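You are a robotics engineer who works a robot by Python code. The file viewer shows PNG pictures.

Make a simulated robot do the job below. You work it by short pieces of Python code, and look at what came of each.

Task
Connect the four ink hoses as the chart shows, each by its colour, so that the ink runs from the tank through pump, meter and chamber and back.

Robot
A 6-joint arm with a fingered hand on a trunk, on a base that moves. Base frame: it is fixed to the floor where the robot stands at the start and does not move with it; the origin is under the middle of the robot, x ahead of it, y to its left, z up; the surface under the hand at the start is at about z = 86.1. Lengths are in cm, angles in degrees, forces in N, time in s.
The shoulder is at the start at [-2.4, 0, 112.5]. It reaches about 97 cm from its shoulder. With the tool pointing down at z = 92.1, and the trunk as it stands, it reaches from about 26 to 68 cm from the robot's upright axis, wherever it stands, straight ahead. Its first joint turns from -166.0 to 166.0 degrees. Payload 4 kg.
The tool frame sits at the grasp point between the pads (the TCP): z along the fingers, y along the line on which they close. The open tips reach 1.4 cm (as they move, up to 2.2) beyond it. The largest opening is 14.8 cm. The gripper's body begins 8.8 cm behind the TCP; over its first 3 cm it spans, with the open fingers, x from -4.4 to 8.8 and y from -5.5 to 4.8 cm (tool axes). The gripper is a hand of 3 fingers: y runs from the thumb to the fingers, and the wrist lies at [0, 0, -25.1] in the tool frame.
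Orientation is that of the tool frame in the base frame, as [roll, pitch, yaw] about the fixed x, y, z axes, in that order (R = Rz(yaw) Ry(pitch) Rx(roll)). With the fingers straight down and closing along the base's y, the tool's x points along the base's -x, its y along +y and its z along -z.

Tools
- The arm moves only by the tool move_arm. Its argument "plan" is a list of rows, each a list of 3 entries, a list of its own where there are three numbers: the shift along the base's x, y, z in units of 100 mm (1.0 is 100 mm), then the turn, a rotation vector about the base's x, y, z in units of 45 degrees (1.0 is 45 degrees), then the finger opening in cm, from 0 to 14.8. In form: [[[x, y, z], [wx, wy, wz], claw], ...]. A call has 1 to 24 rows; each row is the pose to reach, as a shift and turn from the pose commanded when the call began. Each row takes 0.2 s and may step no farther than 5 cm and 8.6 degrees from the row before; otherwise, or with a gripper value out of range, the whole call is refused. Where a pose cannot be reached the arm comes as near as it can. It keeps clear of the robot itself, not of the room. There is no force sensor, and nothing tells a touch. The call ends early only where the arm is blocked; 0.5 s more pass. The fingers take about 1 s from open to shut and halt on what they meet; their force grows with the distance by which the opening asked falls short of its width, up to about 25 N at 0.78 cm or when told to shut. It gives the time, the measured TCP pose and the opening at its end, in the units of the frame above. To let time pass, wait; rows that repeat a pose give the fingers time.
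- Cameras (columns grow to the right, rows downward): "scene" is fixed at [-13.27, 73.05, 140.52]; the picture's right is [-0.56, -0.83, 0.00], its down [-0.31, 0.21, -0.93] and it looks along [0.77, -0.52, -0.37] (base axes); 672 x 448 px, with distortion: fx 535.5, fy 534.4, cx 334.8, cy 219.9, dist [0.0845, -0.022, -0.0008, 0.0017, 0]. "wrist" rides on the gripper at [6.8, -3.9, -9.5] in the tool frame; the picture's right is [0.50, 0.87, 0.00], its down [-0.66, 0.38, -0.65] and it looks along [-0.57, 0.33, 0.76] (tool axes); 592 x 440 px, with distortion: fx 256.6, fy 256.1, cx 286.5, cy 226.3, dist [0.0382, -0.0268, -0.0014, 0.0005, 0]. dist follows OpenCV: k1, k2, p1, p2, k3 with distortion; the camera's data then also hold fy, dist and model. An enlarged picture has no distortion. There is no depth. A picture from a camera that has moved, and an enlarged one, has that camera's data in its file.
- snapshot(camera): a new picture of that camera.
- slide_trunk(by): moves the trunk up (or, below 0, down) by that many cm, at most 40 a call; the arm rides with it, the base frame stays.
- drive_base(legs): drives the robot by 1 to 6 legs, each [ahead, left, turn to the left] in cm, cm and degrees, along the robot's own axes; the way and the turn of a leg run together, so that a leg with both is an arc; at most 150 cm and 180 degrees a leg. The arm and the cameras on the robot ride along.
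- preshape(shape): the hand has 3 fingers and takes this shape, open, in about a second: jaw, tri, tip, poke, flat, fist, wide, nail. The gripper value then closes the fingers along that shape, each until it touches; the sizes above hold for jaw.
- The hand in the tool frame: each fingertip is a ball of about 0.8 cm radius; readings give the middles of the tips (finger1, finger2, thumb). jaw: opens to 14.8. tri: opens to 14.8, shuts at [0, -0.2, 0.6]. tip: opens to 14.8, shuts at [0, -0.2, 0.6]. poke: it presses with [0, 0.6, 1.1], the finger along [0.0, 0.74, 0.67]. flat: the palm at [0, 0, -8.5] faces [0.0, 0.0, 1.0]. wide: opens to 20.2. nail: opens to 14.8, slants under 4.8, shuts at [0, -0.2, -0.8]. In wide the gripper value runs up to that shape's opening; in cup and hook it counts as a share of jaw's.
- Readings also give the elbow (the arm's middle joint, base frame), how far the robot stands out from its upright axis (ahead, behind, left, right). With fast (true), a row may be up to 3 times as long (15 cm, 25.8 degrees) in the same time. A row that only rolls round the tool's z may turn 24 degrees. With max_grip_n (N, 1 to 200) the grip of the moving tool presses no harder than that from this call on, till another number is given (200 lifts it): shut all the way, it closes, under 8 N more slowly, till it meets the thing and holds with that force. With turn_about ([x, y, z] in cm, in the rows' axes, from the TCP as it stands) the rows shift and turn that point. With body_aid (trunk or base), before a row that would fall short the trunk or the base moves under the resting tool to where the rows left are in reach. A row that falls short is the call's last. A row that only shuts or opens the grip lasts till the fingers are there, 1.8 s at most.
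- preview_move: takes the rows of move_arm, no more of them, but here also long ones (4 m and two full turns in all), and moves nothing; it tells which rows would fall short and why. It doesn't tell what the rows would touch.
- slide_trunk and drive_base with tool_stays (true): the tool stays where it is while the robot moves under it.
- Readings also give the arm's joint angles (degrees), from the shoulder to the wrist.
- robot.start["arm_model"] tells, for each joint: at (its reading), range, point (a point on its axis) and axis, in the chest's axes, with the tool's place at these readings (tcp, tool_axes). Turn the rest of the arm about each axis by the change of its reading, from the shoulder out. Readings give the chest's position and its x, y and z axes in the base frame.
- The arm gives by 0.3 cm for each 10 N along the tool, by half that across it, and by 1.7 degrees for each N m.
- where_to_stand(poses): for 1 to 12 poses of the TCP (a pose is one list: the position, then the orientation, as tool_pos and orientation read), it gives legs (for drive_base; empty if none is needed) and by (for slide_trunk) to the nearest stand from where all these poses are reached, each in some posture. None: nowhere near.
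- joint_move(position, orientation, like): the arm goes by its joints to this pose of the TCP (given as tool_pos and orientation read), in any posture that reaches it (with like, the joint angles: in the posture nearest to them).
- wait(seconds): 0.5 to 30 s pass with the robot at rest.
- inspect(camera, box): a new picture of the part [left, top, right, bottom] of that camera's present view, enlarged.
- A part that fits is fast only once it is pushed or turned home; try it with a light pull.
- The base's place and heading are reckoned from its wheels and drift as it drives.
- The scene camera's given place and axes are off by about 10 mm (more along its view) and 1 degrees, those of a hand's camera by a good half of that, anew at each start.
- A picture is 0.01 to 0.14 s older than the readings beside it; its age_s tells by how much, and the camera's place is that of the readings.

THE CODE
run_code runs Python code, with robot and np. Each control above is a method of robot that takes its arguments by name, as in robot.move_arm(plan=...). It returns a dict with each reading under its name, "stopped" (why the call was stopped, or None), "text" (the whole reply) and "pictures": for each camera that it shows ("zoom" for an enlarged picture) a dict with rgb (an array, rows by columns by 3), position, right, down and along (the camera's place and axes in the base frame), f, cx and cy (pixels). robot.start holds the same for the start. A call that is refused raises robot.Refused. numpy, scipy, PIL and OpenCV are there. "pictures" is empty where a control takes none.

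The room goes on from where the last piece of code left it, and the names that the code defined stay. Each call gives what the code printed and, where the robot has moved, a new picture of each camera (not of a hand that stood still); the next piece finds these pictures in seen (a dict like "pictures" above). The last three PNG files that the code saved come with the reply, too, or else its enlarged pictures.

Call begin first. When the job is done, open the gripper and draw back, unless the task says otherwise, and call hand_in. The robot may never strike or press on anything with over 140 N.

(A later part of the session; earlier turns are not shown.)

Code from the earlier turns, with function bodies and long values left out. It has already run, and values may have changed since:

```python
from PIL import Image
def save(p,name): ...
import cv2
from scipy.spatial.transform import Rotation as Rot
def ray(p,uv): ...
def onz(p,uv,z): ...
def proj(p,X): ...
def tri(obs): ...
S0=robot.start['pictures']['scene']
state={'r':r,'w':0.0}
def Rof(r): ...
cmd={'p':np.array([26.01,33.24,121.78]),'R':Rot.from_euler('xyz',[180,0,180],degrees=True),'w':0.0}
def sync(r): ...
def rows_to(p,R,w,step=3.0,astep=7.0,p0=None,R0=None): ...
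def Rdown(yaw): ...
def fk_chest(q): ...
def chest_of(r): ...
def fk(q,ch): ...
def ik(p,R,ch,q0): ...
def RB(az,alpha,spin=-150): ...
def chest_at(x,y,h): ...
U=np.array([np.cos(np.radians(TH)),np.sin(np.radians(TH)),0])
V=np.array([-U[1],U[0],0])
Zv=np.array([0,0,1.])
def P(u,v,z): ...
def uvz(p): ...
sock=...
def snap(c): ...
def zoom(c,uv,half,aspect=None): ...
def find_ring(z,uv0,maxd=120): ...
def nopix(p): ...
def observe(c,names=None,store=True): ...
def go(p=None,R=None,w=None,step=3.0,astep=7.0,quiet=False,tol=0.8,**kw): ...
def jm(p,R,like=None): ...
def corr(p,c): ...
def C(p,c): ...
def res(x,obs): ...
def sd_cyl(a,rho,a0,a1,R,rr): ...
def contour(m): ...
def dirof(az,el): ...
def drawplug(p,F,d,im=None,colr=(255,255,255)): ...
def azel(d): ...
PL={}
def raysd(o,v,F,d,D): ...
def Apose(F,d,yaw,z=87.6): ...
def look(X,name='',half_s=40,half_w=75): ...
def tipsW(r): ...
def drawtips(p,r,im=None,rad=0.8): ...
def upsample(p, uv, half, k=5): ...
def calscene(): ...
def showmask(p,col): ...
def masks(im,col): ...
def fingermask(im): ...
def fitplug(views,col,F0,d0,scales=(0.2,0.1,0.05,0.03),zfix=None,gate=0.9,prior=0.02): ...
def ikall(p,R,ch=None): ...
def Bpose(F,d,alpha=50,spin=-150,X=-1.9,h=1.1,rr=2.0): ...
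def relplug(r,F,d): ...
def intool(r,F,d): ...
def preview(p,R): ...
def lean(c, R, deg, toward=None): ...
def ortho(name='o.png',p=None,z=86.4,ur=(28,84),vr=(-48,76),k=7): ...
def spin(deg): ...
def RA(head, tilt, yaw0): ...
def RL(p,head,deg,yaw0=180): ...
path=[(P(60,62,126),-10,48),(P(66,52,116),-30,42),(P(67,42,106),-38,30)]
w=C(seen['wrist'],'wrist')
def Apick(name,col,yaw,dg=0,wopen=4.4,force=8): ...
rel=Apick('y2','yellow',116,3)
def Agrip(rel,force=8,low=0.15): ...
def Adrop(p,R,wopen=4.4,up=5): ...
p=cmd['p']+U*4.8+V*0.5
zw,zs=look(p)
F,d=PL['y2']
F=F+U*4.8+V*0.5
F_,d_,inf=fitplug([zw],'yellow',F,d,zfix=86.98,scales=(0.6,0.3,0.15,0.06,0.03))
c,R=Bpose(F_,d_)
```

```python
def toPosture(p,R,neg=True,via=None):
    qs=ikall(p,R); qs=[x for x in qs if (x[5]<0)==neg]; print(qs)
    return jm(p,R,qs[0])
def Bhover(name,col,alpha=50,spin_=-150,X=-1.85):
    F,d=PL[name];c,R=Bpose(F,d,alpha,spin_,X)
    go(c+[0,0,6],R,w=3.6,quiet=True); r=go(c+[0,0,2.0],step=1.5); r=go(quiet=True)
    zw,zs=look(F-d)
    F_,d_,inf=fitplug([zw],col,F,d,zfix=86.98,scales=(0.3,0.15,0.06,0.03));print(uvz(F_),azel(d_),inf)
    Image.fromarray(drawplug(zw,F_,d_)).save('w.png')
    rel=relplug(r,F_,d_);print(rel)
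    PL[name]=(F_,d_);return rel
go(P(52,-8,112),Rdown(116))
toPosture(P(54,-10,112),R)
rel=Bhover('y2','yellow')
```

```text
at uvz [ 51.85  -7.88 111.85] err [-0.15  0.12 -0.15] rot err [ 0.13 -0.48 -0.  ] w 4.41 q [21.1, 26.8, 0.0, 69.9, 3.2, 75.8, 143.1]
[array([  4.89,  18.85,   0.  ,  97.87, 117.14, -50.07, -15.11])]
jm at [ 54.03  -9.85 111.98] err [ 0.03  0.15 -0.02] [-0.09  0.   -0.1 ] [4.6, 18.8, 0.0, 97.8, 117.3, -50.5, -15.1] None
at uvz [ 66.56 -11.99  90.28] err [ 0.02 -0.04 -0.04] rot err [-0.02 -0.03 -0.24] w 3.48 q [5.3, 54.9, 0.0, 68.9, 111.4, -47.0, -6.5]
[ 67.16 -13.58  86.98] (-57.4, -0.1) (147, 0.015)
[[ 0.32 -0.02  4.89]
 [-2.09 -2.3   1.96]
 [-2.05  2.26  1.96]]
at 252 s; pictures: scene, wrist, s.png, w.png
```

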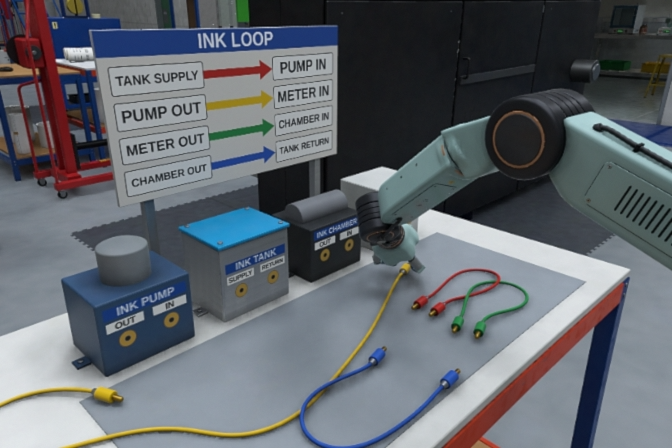

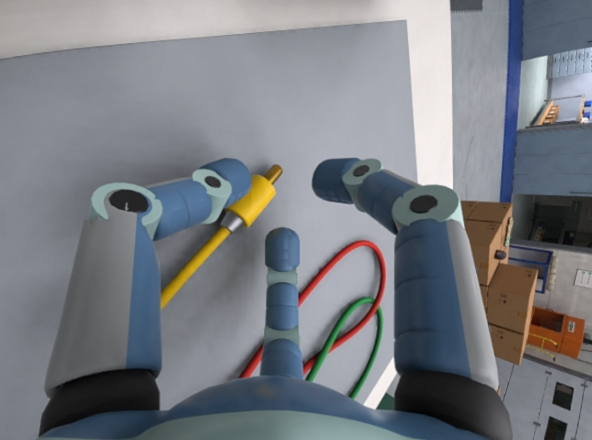

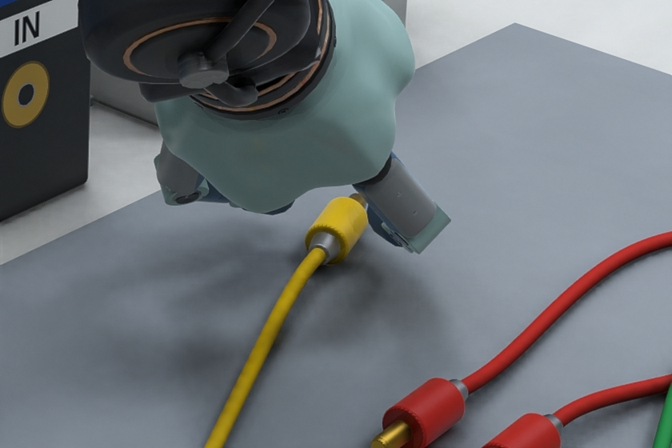

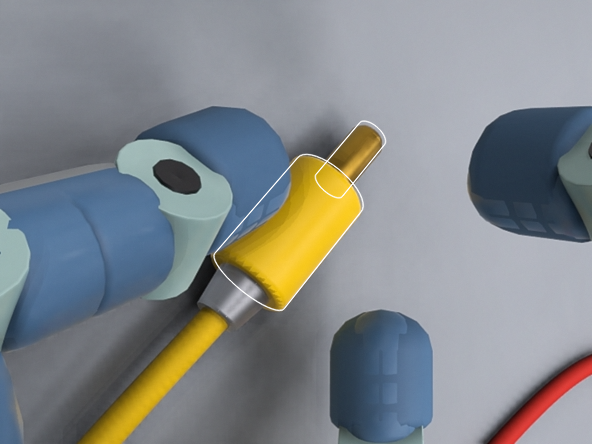

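```python
def Bgrip(name,rel,Xs=-2.0,low=0.08,force=10,lift=4):
    F,d=PL[name];dh=dirof(azel(d)[0],0);l=np.cross(Zv,dh)
    side=rel[np.argsort(rel[:,2])[:2]].mean(0)
    p=cmd['p']+dh*(Xs-side[0])-l*side[1]+Zv*(low-side[2])
    r=go(p+[0,0,0.8],step=0.8,quiet=True);r=go(p,step=0.4);print(relplug(r,F,d))
    r=go(p-[0,0,0.2],w=2.8,quiet=True);r=go(quiet=True)
    r=go(w=0,max_grip_n=force); r=robot.wait(seconds=0.5);print(r['width'],relplug(r,F,d))
    r=go(cmd['p']+[0,0,lift],step=0.7,quiet=True); r=robot.wait(seconds=0.7);state['r']=r; print(r['width'],r['fingertips'])
    return r
r=Bgrip('y2',rel)
zw,zs=look(PL['y2'][0]+[0,0,4])
```

```text
at uvz [ 66.53 -11.98  88.55] err [-0.05  0.02  0.11] rot err [ 0.04 -0.07 -0.17] w 3.47 q [5.3, 56.9, 0.0, 68.1, 110.3, -46.5, -5.0]
[[ 0.32 -0.03  3.15]
 [-2.09 -2.31  0.22]
 [-2.06  2.25  0.22]]
at uvz [ 66.58 -12.11  88.19] err [ 0.01 -0.1  -0.05] rot err [ 0.02  0.06 -0.24] w 2.15 q [5.3, 57.3, 0.0, 67.9, 110.2, -46.5, -4.8]
2.05 [[-0.62  0.07  1.82]
 [-1.7  -1.41  0.39]
 [-1.73  1.52  0.23]]
1.87 [[0.69, 0.36, 0.21], [-1.31, 0.88, 0.46], [0.05, -1.63, 0.54]]
at 259 s; pictures: scene, wrist, w.png, s.png
```

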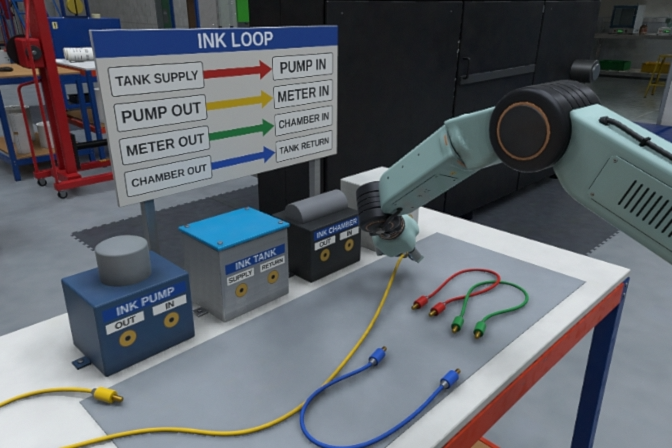

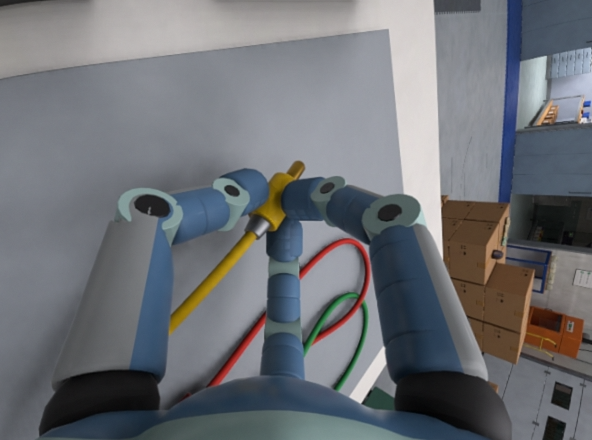

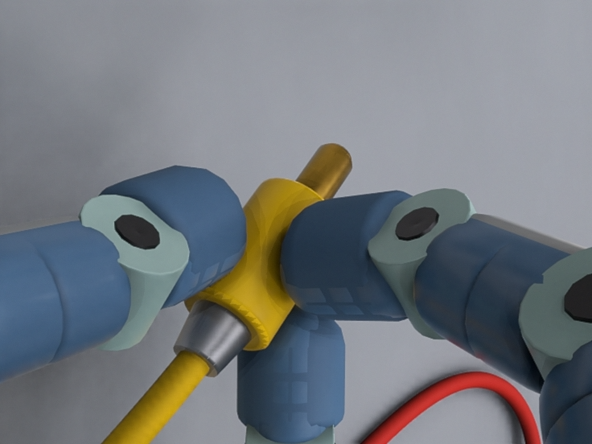

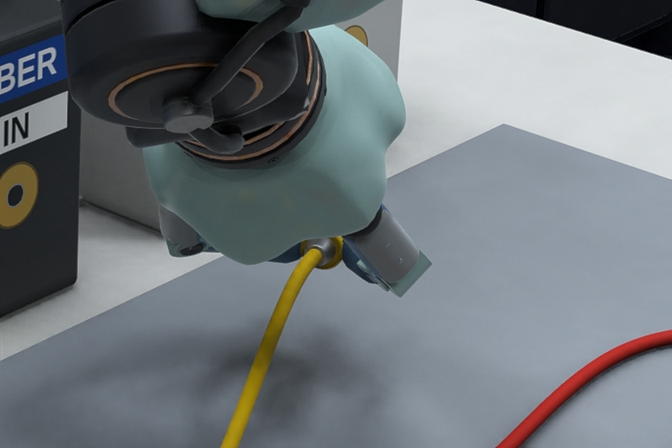

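```python
def chk(ps):
    q=np.array(state['r']['joint angles']);ch=chest_of(state['r'])
    for p,R in ps:
        q,e=ik(p,R,ch,q);print(uvz(p),q,round(e,2))
ps=[(P(67,-17,94),RB(-50,68)),(P(68,-23,94),RB(-25,70)),(P(69.5,-27.8,93),RB(11.4,70)),(P(75,-27.8,92),RB(11.4,70))]
chk(ps)
for p,R in ps[:3]: r=go(p,R,step=1.2,astep=4)
print(r['fingertips'])
zw,zs=look(cmd['p']+U*2)
```

```text
[ 67. -17.  94.] [  8.28  53.55   0.    78.85  76.04 -48.69  18.04] 0.0
[ 68. -23.  94.] [ 21.72  51.38   0.    87.23  21.14 -36.39  50.36] 0.0
[ 69.5 -27.8  93. ] [ 38.41  62.37   0.    65.86 -63.92 -43.2  106.16] 0.0
[ 75.  -27.8  92. ] [ 35.51  71.27   0.    47.13 -72.05 -37.24 118.87] 0.0
at uvz [ 66.99 -16.98  94.09] err [-0.01  0.02  0.09] rot err [-0.2   0.03  0.1 ] w 1.87 q [8.1, 53.4, 0.0, 79.1, 76.1, -49.0, 17.9]
at uvz [ 68.1  -22.91  93.95] err [ 0.1   0.09 -0.05] rot err [-0.14 -0.2  -0.24] w 1.94 q [21.5, 51.3, 0.0, 87.4, 21.7, -36.8, 50.1]
at uvz [ 69.49 -27.71  92.93] err [-0.01  0.09 -0.07] rot err [-0.02 -0.09 -0.18] w 1.92 q [38.3, 62.1, 0.0, 66.5, -63.3, -43.2, 105.6]
[[0.61, 0.43, 0.26], [-1.35, 0.76, 0.48], [0.04, -1.73, 0.48]]
at 265 s; pictures: scene, wrist, w.png, s.png
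```

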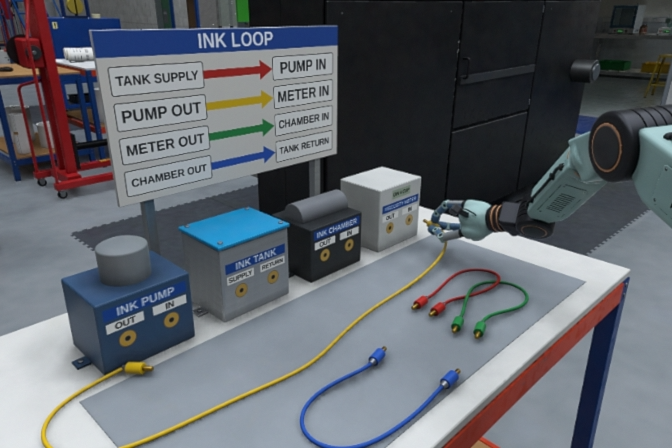

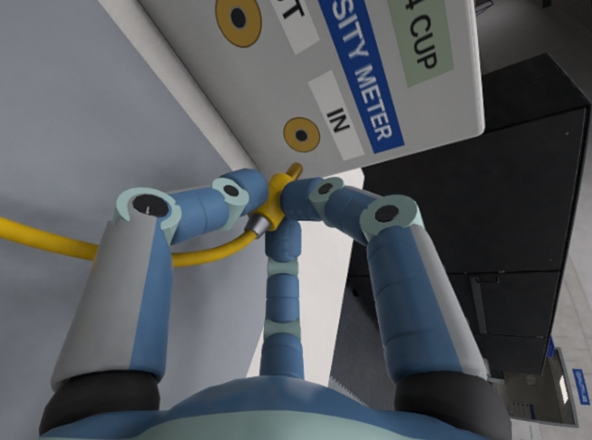

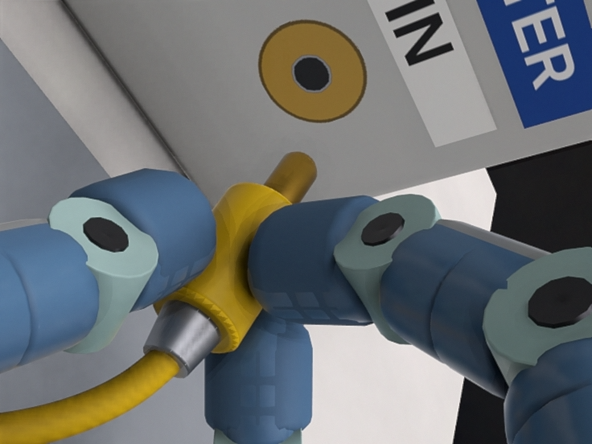

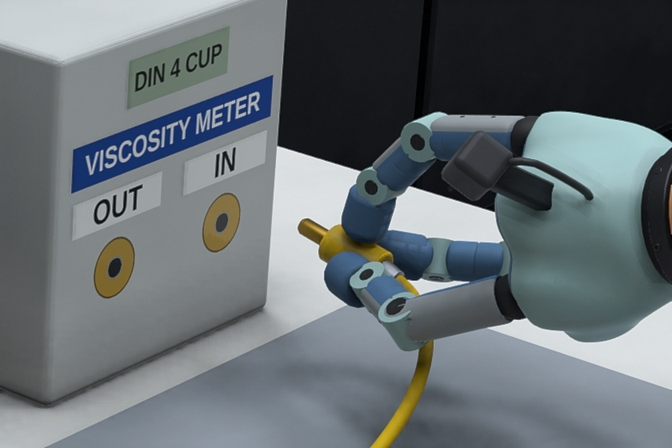

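```python
def look2(X,half_w=50,half_s=37):
    w=C(snap('wrist'),'wrist');zw=C(zoom('wrist',proj(w,X)[0],half_w),'wrist')
    zs=C(zoom('scene',proj(C(S0,'scene'),X)[0],half_s),'scene');return zw,zs
T,e=tri([(zw,(300,166)),(zs,(303,226))]);B,e2=tri([(zw,(166,358)),(zs,(402,278))]);print(uvz(T),e,uvz(B),e2,np.linalg.norm(T-B),azel((T-B)/np.linalg.norm(T-B)))
d=(T-B)/np.linalg.norm(T-B);F=T-1.6*d
zw,zs=look2(F-0.7*d)
for vs in([zw],[zs],[zw,zs]):
    F3,d3,inf=fitplug(vs,'yellow',F,d,scales=(0.1,0.05,0.03));print(uvz(F3),azel(d3),inf,intool(r,F3,d3))
Image.fromarray(drawplug(zw,F3,d3,showmask(zw,'yellow'))).save('w.png')
Image.fromarray(cv2.resize(drawplug(zs,F3,d3,showmask(zs,'yellow'))[112:336,168:504],None,fx=2,fy=2)).save('s.png')
```

```text
[ 73.22 -27.61  92.57] [np.float64(0.0071549952191253255), np.float64(0.0071549952191212055)] [ 67.81 -27.29  91.86] [np.float64(0.08973239729883337), np.float64(0.08973239729881803)] 5.460774381485328 (7.6, 7.4)
[ 73.74 -28.66  90.91] (13.0, 23.9) (77, 0.024) (array([-0.88,  0.61,  4.69]), array([0.61, 0.32, 0.72]))
[ 73.73 -30.48  90.92] (12.4, 12.9) (118, 0.015) (array([-1.79,  2.18,  4.66]), array([0.48, 0.25, 0.84]))
[ 71.74 -27.61  92.29] (10.5, 12.1) (188, 0.018) (array([0.19, 0.  , 2.34]), array([0.45, 0.28, 0.85]))
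at 265 s; pictures: w.png, s.png
```

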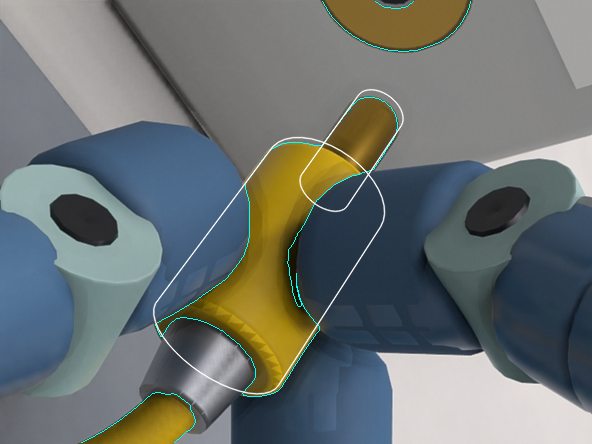

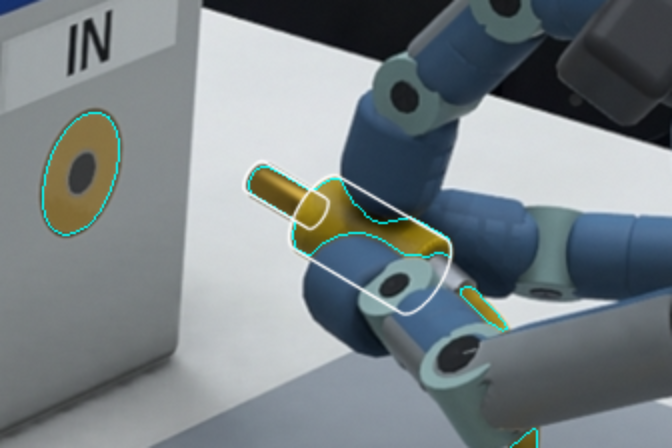

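```python
NRM=dirof(11.38,0)
def minrot(a,b):
    ax=np.cross(a,b);s_=np.linalg.norm(ax)
    return Rot.from_rotvec(ax/s_*np.arctan2(s_,a@b)) if s_>1e-9 else Rot.identity()
def place(T,d,Tn,dn,frac=1.0,**kw):
    Q=Rot.from_rotvec(minrot(d,dn).as_rotvec()*frac)
    p=np.array(Tn)+Q.apply(cmd['p']-T)
    kw.setdefault('step',0.8);kw.setdefault('astep',3)
    return go(p,Q*cmd['R'],**kw)
def seesock(k,zw,zs):
    out=[]
    for p in(zw,zs):
        pr=proj(p,sock[k])[0];f=find_ring(p,pr,maxd=40)
        if f is not None:
            dist=np.linalg.norm(sock[k]-p['position']);v=ray(p,f)[0]
            off=sock[k]-(p['position']+v*dist);q=dict(p);q['position']=p['position']+off;out.append(q);print('  sock off',uvz(off))
        else: out.append(p);print('  sock not seen')
    return out
def measure(k,col,F,d,scales=(0.15,0.08,0.05,0.03),useSock=True):
    zw,zs=look2(F+0.2*d,half_w=58)
    if useSock: zw,zs=seesock(k,zw,zs)
    F3,d3,inf=fitplug([zw,zs],col,F,d,scales=scales,prior=0.05)
    T=F3+1.61*d3;print('tip-sock',uvz(T-sock[k]),'dir',azel(d3),inf,'in tool',intool(state['r'],F3,d3))
    a=drawplug(zw,F3,d3);b=drawplug(zs,F3,d3)
    for p,im in((zw,a),(zs,b)):
        L=proj(p,[sock[k],sock[k]-NRM*7]);cv2.line(im,tuple((L[0]*16).astype(int)),tuple((L[1]*16).astype(int)),(0,255,0),1,cv2.LINE_AA,4)
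    Image.fromarray(a).save('w.png');Image.fromarray(cv2.resize(b[112:336,168:504],None,fx=2,fy=2,interpolation=cv2.INTER_CUBIC)).save('s.png')
    state['views']=(zw,zs)
    return F3,d3
d=dirof(9.8,10.5);T=F3+1.61*d3
k='mIN';Tn=sock[k]-NRM*1.2
place(T,d,Tn,NRM);robot.wait(seconds=0.5)
F3,d3=measure(k,'yellow',Tn-1.61*NRM,NRM)
```

```text
at uvz [ 72.8  -28.12  92.42] err [-0.11 -0.07 -0.04] rot err [ 0.01 -0.03 -0.24] w 1.89 q [36.4, 66.6, 0.0, 48.9, -94.0, -35.0, 137.6]
  sock not seen
  sock not seen
tip-sock [-0.93  0.1   0.09] dir (20.5, 11.7) (151, 0.028) in tool (array([ 0.22, -0.01,  2.8 ]), array([0.64, 0.22, 0.73]))
at 266 s; pictures: scene, wrist, w.png, s.png
```

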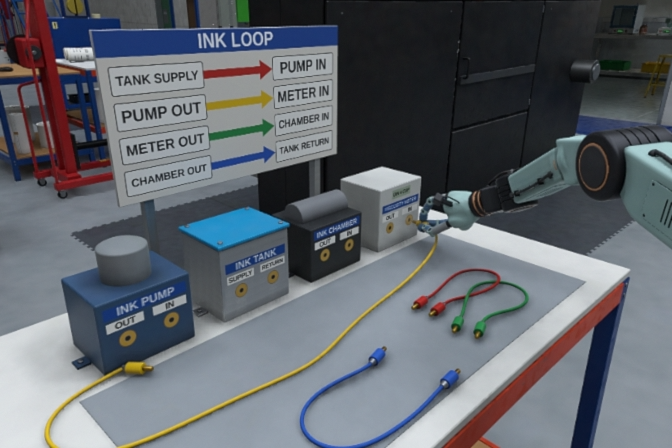

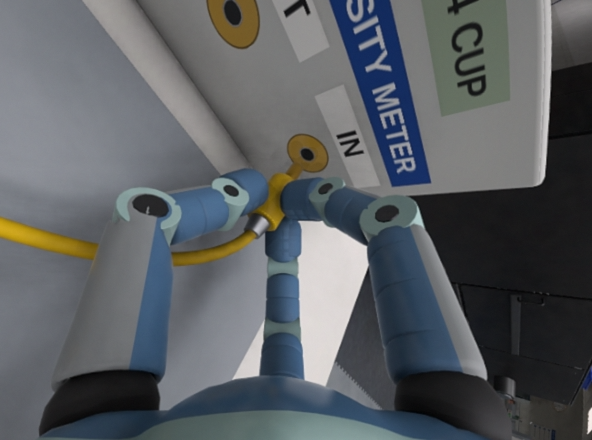

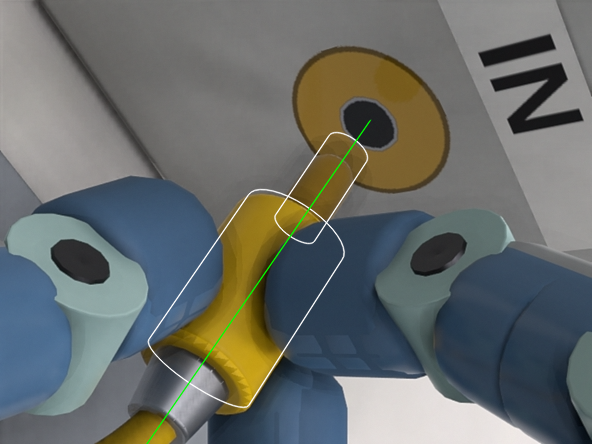

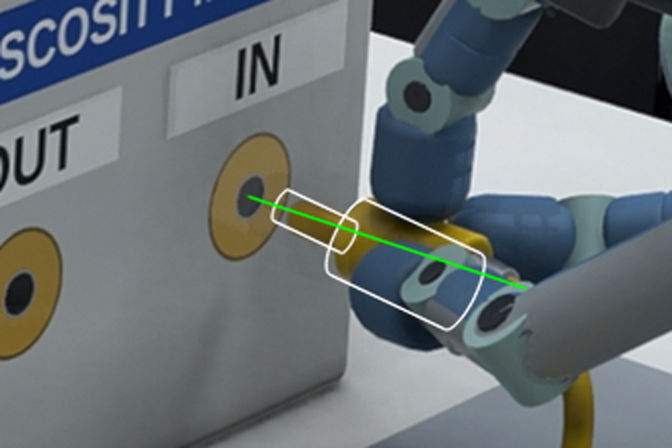

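```python
def raw(k,hw=37,line=True):
    X=sock[k]-NRM*1.2
    zw,zs=look2(X,half_w=hw)
    a=zw['rgb'].copy();b=cv2.resize(zs['rgb'][149:299,224:448],None,fx=3,fy=3,interpolation=cv2.INTER_CUBIC)
    if line:
        for t in np.arange(0,7,0.5):
            q=proj(zw,sock[k]-NRM*t)[0];cv2.circle(a,(int(round(q[0])),int(round(q[1]))),1,(0,255,0),-1)
            q=(proj(zs,sock[k]-NRM*t)[0]-[224,149]+0.5)*3-0.5;cv2.circle(b,(int(round(q[0])),int(round(q[1]))),1,(0,255,0),-1)
    Image.fromarray(a).save('w.png');Image.fromarray(b).save('s.png');state['views']=(zw,zs)
r=go(cmd['p']+NRM*0.9,step=0.3);raw(k)
```

```text
at uvz [ 73.86 -27.96  92.32] err [ 0.05  0.08 -0.14] rot err [ 0.09 -0.09 -0.24] w 1.89 q [35.9, 68.2, 0.0, 45.3, -96.7, -34.7, 141.1]
at 268 s; pictures: scene, wrist, w.png, s.png
```

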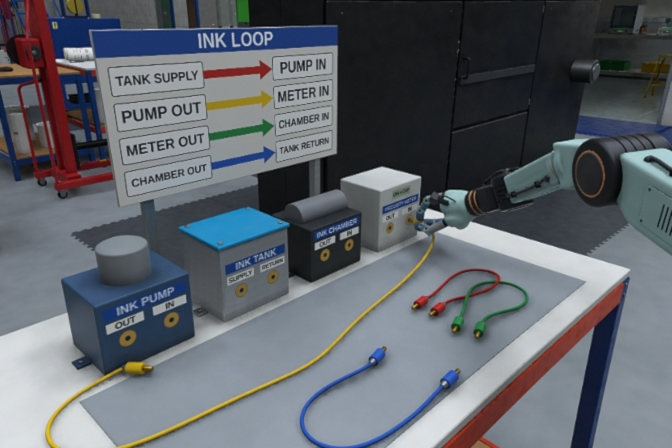

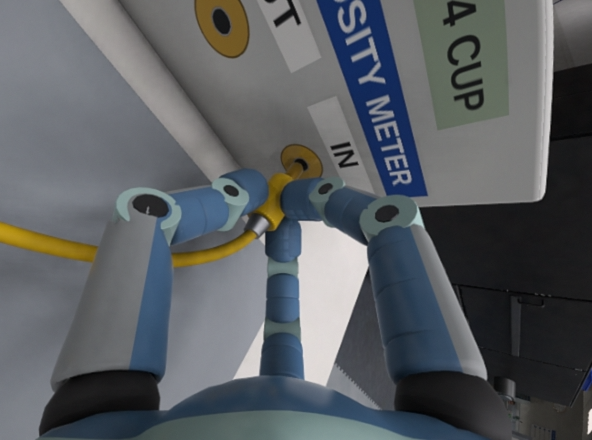

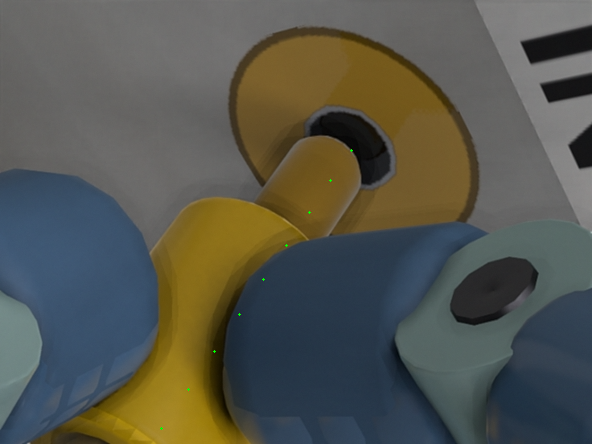

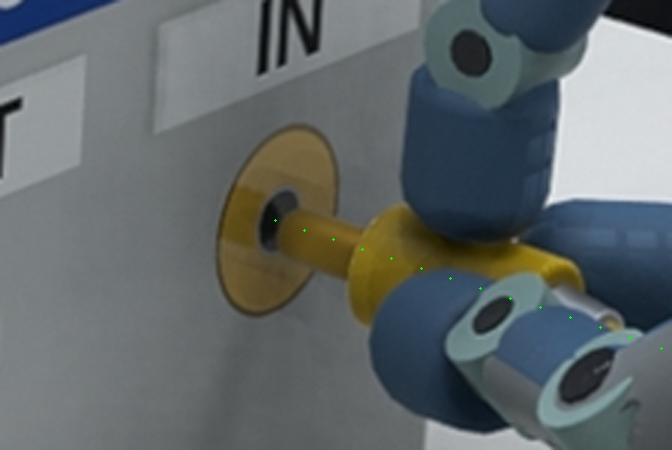

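```python
r=go(cmd['p']+Zv*0.15+V*0.05,step=0.3)
r=go(cmd['p']+NRM*1.0,step=0.2);print(r['fingertips']);raw(k)
```

```text
at uvz [ 73.77 -28.02  92.68] err [-0.05 -0.03  0.07] rot err [ 0.05 -0.14 -0.22] w 1.89 q [35.9, 68.0, 0.0, 45.5, -96.7, -34.7, 141.2]
at uvz [ 74.65 -27.97  92.59] err [-0.16  0.01 -0.02] rot err [-0.02  0.09 -0.07] w 2.01 q [35.5, 70.0, 0.0, 41.1, -100.4, -34.7, 145.7]
[[0.6, 0.45, 0.08], [-1.35, 0.76, 0.48], [0.05, -1.57, 0.51]]
at 270 s; pictures: scene, wrist, w.png, s.png
```

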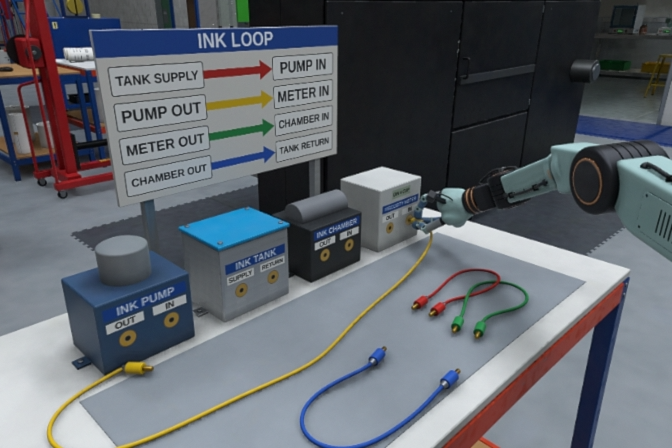

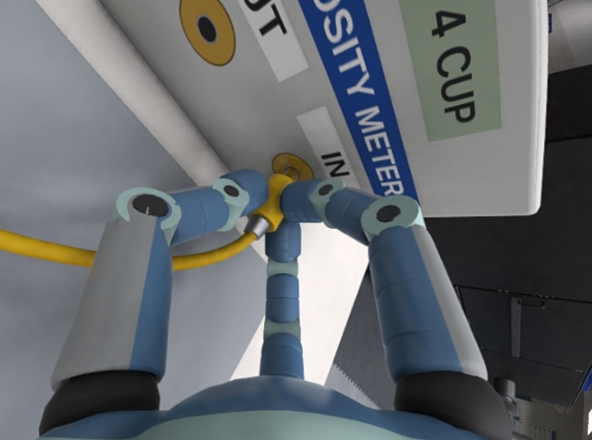

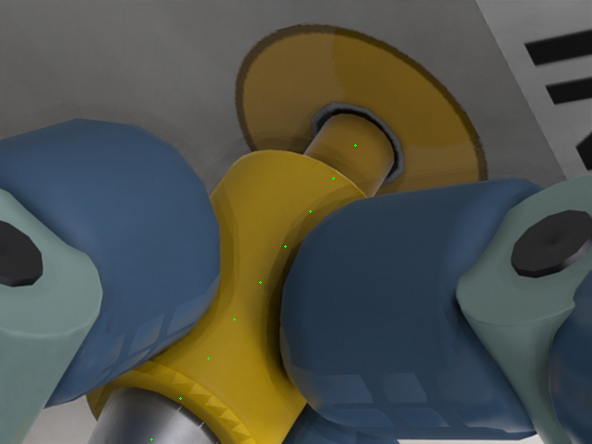

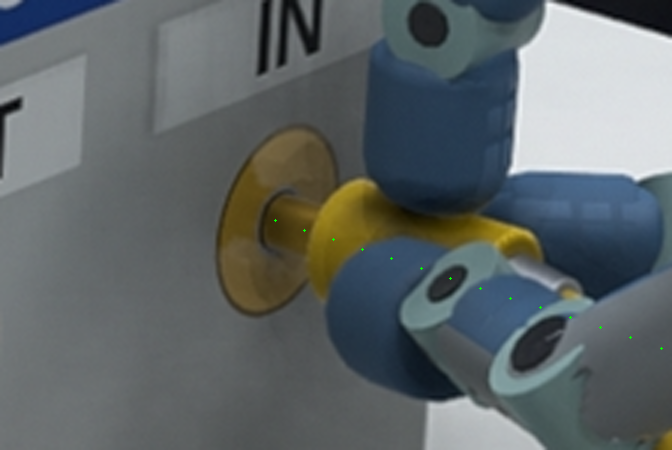

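```python
for i in range(3):
    r=go(cmd['p']+NRM*0.35,step=0.18);print(r['fingertips'])
raw(k)
```

```text
at uvz [ 75.09 -27.96  92.63] err [-0.07  0.02  0.02] rot err [-0.02  0.09 -0.17] w 1.91 q [35.3, 70.8, 0.0, 39.2, -101.8, -34.8, 147.5]
[[0.61, 0.38, 0.24], [-1.35, 0.76, 0.48], [-0.02, -1.72, 0.52]]
at uvz [ 75.21 -27.86  92.68] err [-0.31  0.12  0.07] rot err [-0.1   0.15 -0.17] w 1.97 q [35.2, 71.3, 0.0, 38.0, -102.9, -34.8, 148.8]
[[0.51, 0.3, 0.13], [-1.43, 0.79, 0.55], [-0.02, -1.72, 0.52]]
at uvz [ 75.14 -28.12  92.63] err [-0.72 -0.15  0.02] rot err [-0.05  0.37  0.06] w 2.0 q [35.1, 72.1, 0.0, 36.3, -104.3, -35.0, 150.5]
[[0.5, 0.35, -0.01], [-1.36, 0.77, 0.41], [-0.02, -1.72, 0.52]]
at 272 s; pictures: scene, wrist, w.png, s.png
```

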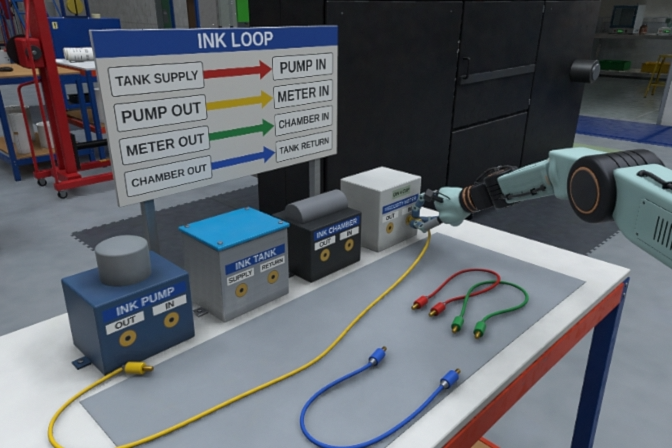

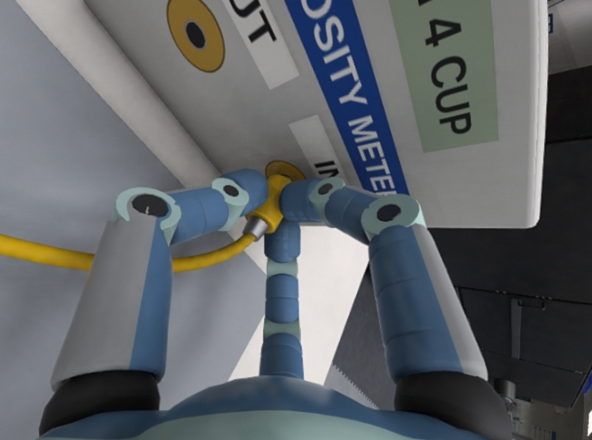

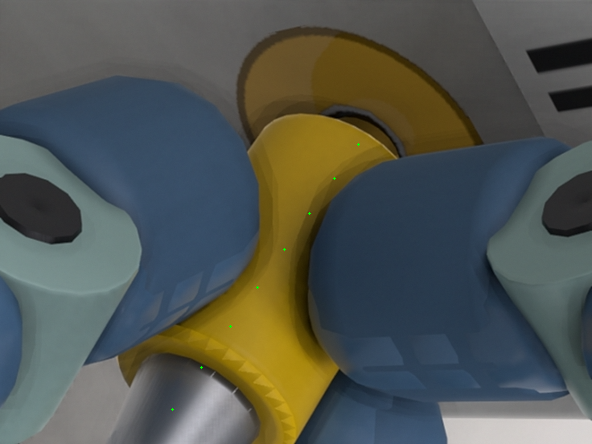

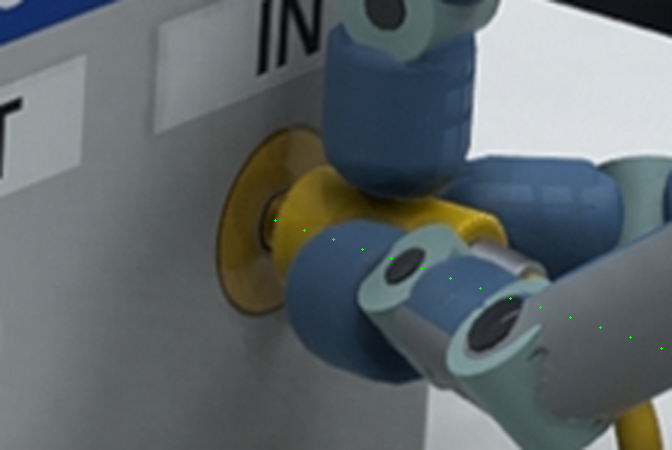

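```python
r=go(cmd['p']-NRM*0.45,step=0.25)
r=go(cmd['p']-Zv*0.2+V*0.05,step=0.2)
for i in range(3):
    r=go(cmd['p']+NRM*0.2,step=0.1);print(r['fingertips'])
raw(k)
```

```text
at uvz [ 75.3  -27.99  92.65] err [-0.11 -0.01  0.04] rot err [-0.06  0.2  -0.09] w 1.97 q [35.1, 71.4, 0.0, 38.0, -102.8, -34.7, 148.8]
at uvz [ 75.24 -28.    92.4 ] err [-0.18 -0.07 -0.01] rot err [-0.06  0.04 -0.14] w 1.95 q [35.1, 71.6, 0.0, 37.8, -102.6, -34.7, 148.5]
at uvz [ 75.37 -28.1   92.55] err [-0.24 -0.17  0.14] rot err [ 0.02  0.14 -0.09] w 1.97 q [35.1, 71.9, 0.0, 37.0, -103.3, -34.7, 149.5]
[[0.64, 0.38, 0.05], [-1.28, 0.74, 0.44], [-0.02, -1.6, 0.49]]
at uvz [ 75.43 -27.92  92.48] err [-0.39  0.01  0.07] rot err [-0.06  0.2  -0.09] w 2.02 q [35.0, 72.4, 0.0, 36.1, -104.2, -34.9, 150.4]
[[0.64, 0.38, 0.05], [-1.28, 0.74, 0.44], [-0.02, -1.71, 0.54]]
at uvz [ 75.6  -28.01  92.47] err [-0.41 -0.09  0.06] rot err [-0.01  0.25 -0.12] w 2.08 q [35.0, 72.7, 0.0, 35.3, -104.9, -35.0, 151.3]
[[0.57, 0.55, 0.21], [-1.28, 0.74, 0.44], [-0.02, -1.71, 0.54]]
at 276 s; pictures: scene, wrist, w.png, s.png
```

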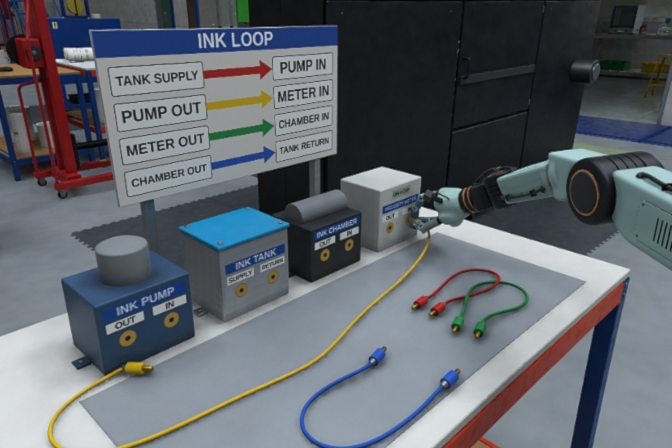

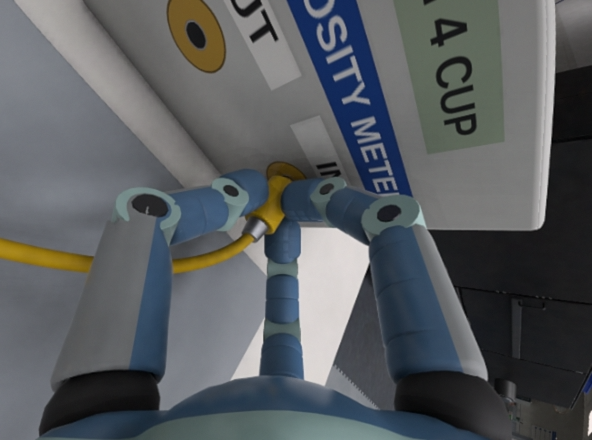

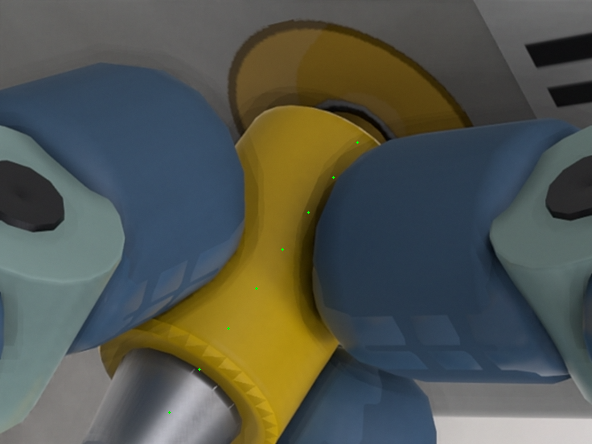

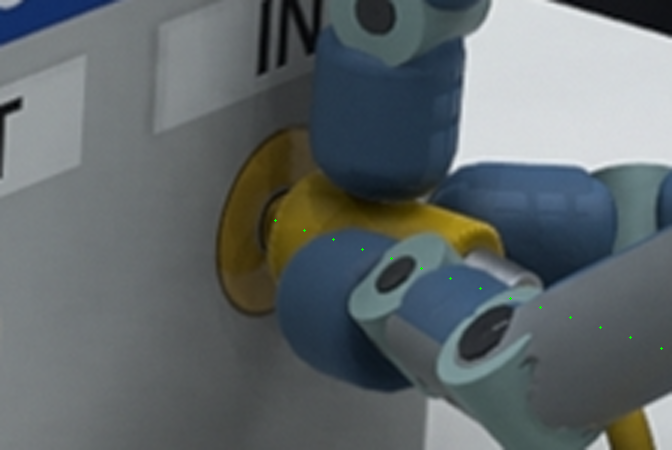

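```python
r=go(cmd['p']-NRM*0.25,step=0.25)
r=go(w=0,max_grip_n=22);print(r['fingertips'])
for i in range(4):
    r=go(cmd['p']+NRM*0.22,step=0.11,tol=1.5);print(r['fingertips'])
raw(k)
```

```text
at uvz [ 75.46 -27.86  92.52] err [-0.31  0.07  0.11] rot err [ 0.06  0.19 -0.12] w 2.08 q [35.0, 72.2, 0.0, 36.4, -103.9, -34.8, 150.1]
at uvz [ 75.52 -28.01  92.59] err [-0.24 -0.09  0.18] rot err [ 0.01 -0.03 -0.14] w 2.15 q [35.0, 72.3, 0.0, 36.2, -103.8, -34.8, 150.1]
[[0.47, 0.33, 0.04], [-1.39, 0.8, 0.41], [-0.03, -1.47, 0.4]]
at uvz [ 75.55 -28.06  92.63] err [-0.43 -0.14  0.22] rot err [-0.06  0.04  0.06] w 2.14 q [35.0, 72.7, 0.0, 35.4, -104.5, -35.0, 150.9]
[[0.46, 0.32, 0.03], [-1.39, 0.8, 0.41], [-0.03, -1.47, 0.4]]
at uvz [ 75.65 -27.98  92.74] err [-0.55 -0.06  0.33] rot err [-0.06  0.04 -0.14] w 2.14 q [34.9, 73.3, 0.0, 33.9, -106.0, -35.2, 152.6]
[[0.29, 0.27, 0.0], [-1.28, 0.84, 0.31], [-0.03, -1.47, 0.4]]
at uvz [ 76.29 -27.85  92.97] err [-0.14  0.07  0.56] rot err [ 0.04 -0.31 -0.07] w 1.24 q [34.7, 74.3, 0.0, 31.5, -107.3, -35.3, 154.6]
[[0.91, 0.36, 0.4], [-0.68, 1.09, 0.5], [0.02, -1.26, 0.5]]
at uvz [ 76.36 -27.83  92.98] err [-0.28  0.09  0.57] rot err [ 0.05 -0.14 -0.42] w 1.08 q [34.6, 74.8, 0.0, 30.3, -108.2, -35.3, 156.0]
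[[0.21, -0.15, -0.06], [-0.21, 0.85, 0.39], [-0.05, -1.18, 0.4]]
at 280 s; pictures: scene, wrist, w.png, s.png
```

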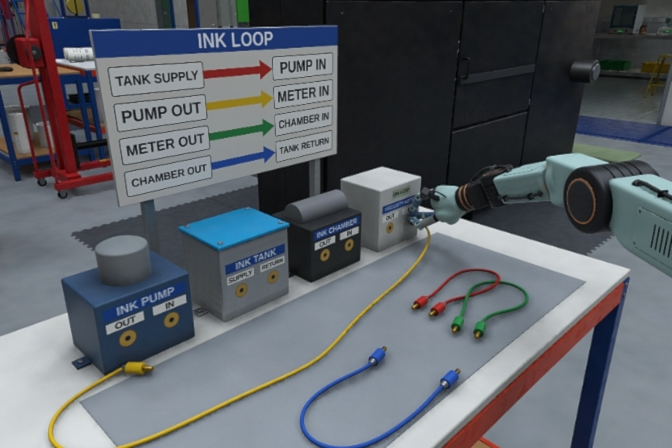

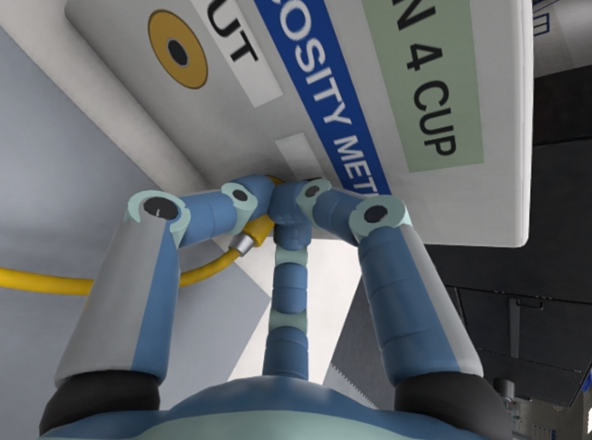

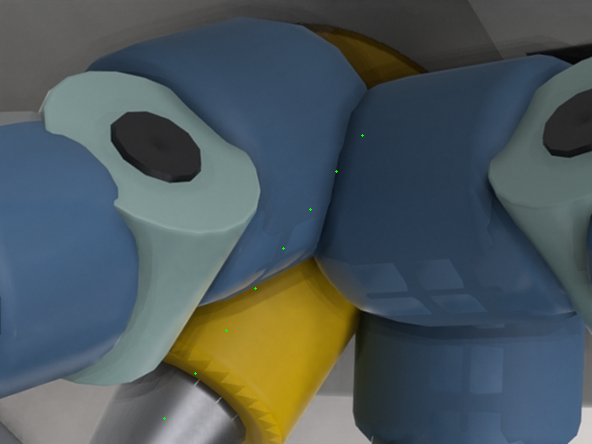

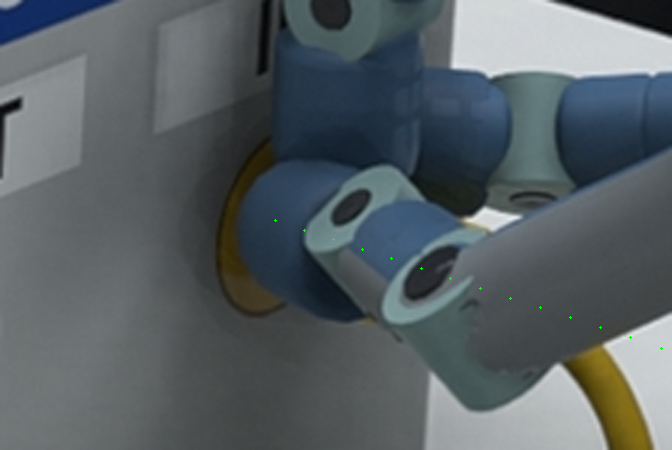

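```python
r=go(cmd['p']-NRM*0.4+Zv*0.3,w=4.5,step=0.5,tol=2);r=go(tol=2)
r=go(cmd['p']-NRM*2.5+Zv*0.5,step=0.8);raw(k,hw=45)
```

```text
at uvz [ 76.11 -28.    92.5 ] err [-0.14 -0.07 -0.21] rot err [ 0.06  0.02 -0.17] w 3.91 q [34.8, 73.8, 0.0, 33.0, -106.2, -35.0, 153.2]
at uvz [ 75.78 -28.02  92.53] err [-0.47 -0.1  -0.18] rot err [ 0.01 -0.03 -0.14] w 4.44 q [34.9, 73.6, 0.0, 33.6, -105.5, -35.0, 152.3]
at uvz [ 73.66 -27.89  93.26] err [-0.08  0.05  0.05] rot err [ 0.01 -0.19 -0.19] w 5.72 q [35.9, 67.1, 0.0, 46.5, -96.4, -34.8, 140.9]
at 283 s; pictures: scene, wrist, w.png, s.png
```

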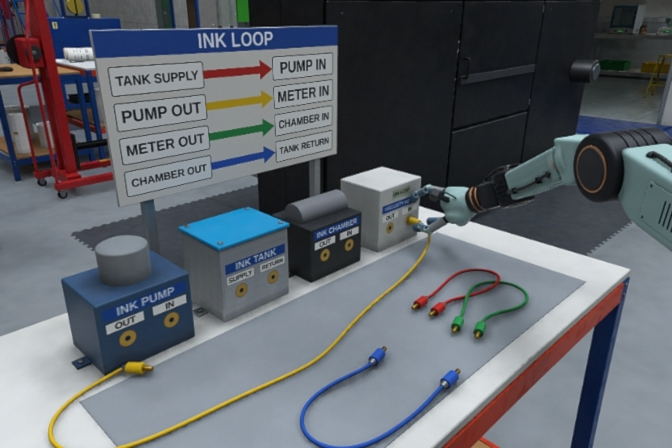

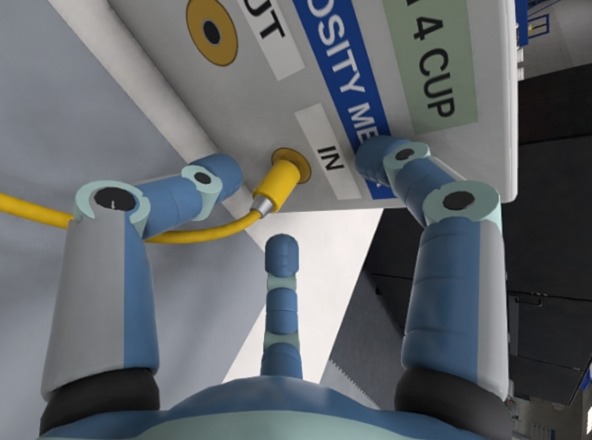

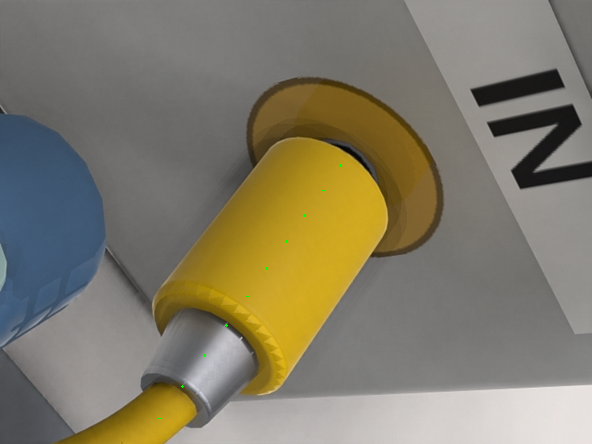

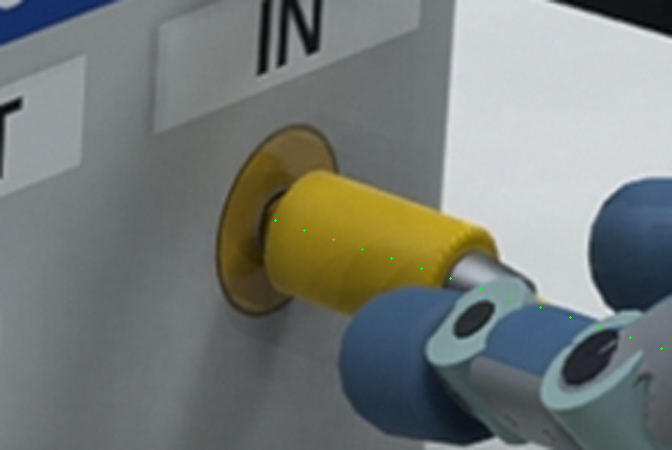

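```python
def circ(cn,d,R,n=60):
    e1=np.cross(d,[0.1,0.2,1]);e1/=np.linalg.norm(e1);e2=np.cross(d,e1);t=np.linspace(0,2*np.pi,n)
    return cn+R*(np.outer(np.cos(t),e1)+np.outer(np.sin(t),e2))
def ringalign(p,k):
    # shift the camera so that the port's outer ring matches the picture
    g=cv2.GaussianBlur(cv2.cvtColor(p['rgb'],cv2.COLOR_RGB2HSV)[...,1].astype(np.float32),(0,0),1.0)
    from scipy.ndimage import map_coordinates as mc
    a=proj(p,circ(sock[k],NRM,1.32,120));b=proj(p,circ(sock[k],NRM,1.47,120));best=None
    sc=p['f']/np.linalg.norm(sock[k]-p['position']);Rr=int(0.3*sc)
    for dx in np.arange(-Rr,Rr+.1,1.0):
        for dy in np.arange(-Rr,Rr+.1,1.0):
            s_=np.clip(mc(g,(a[:,1]+dy,a[:,0]+dx),order=1,mode='nearest')-mc(g,(b[:,1]+dy,b[:,0]+dx),order=1,mode='nearest'),0,200).sum()
            if best is None or s_>best[0]: best=(s_,dx,dy)
    q=dict(p);q['cx']=p['cx']+best[1];q['cy']=p['cy']+best[2];return q,best[1:]
def gap(k,col):
    zw,zs=state['views'];out=[]
    for p in(zw,zs):
        q=dict(p);im=p['rgb'].copy()
        if col=='yellow':
            h=cv2.convexHull(proj(p,circ(sock[k],NRM,1.6)).astype(np.int32));m=np.zeros(im.shape[:2],np.uint8);cv2.fillPoly(m,[h],1);im[m>0]=(60,90,120);q['rgb']=im
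        out.append(q)
    F,d,inf=fitplug(out,col,sock[k]-NRM*0.3,NRM,scales=(0.2,0.1,0.05,0.03),prior=0.05)
    print('gap',round(float((sock[k]-F)@NRM),2),'F-sock',uvz(F-sock[k]),azel(d),inf)
    a=drawplug(zw,F,d);cv2.polylines(a,[(proj(zw,circ(sock[k],NRM,1.4))*16).astype(np.int32)],True,(0,255,0),1,cv2.LINE_AA,4)
    Image.fromarray(a).save('g.png');return F,d
r=go(cmd['p']-NRM*3+Zv*1.5,w=7,step=1);raw(k,hw=45,line=False);gap(k,'yellow')
```

```text
at uvz [ 70.8  -27.94  94.7 ] err [ 0.05  0.02 -0.01] rot err [-0.03 -0.08 -0.02] w 6.92 q [37.5, 60.6, 0.0, 57.8, -90.2, -35.9, 132.3]
gap 0.79 F-sock [-0.79  0.01 -0.  ] (10.9, 1.5) (218, 0.025)
at 284 s; pictures: scene, wrist, w.png, s.png, g.png
```

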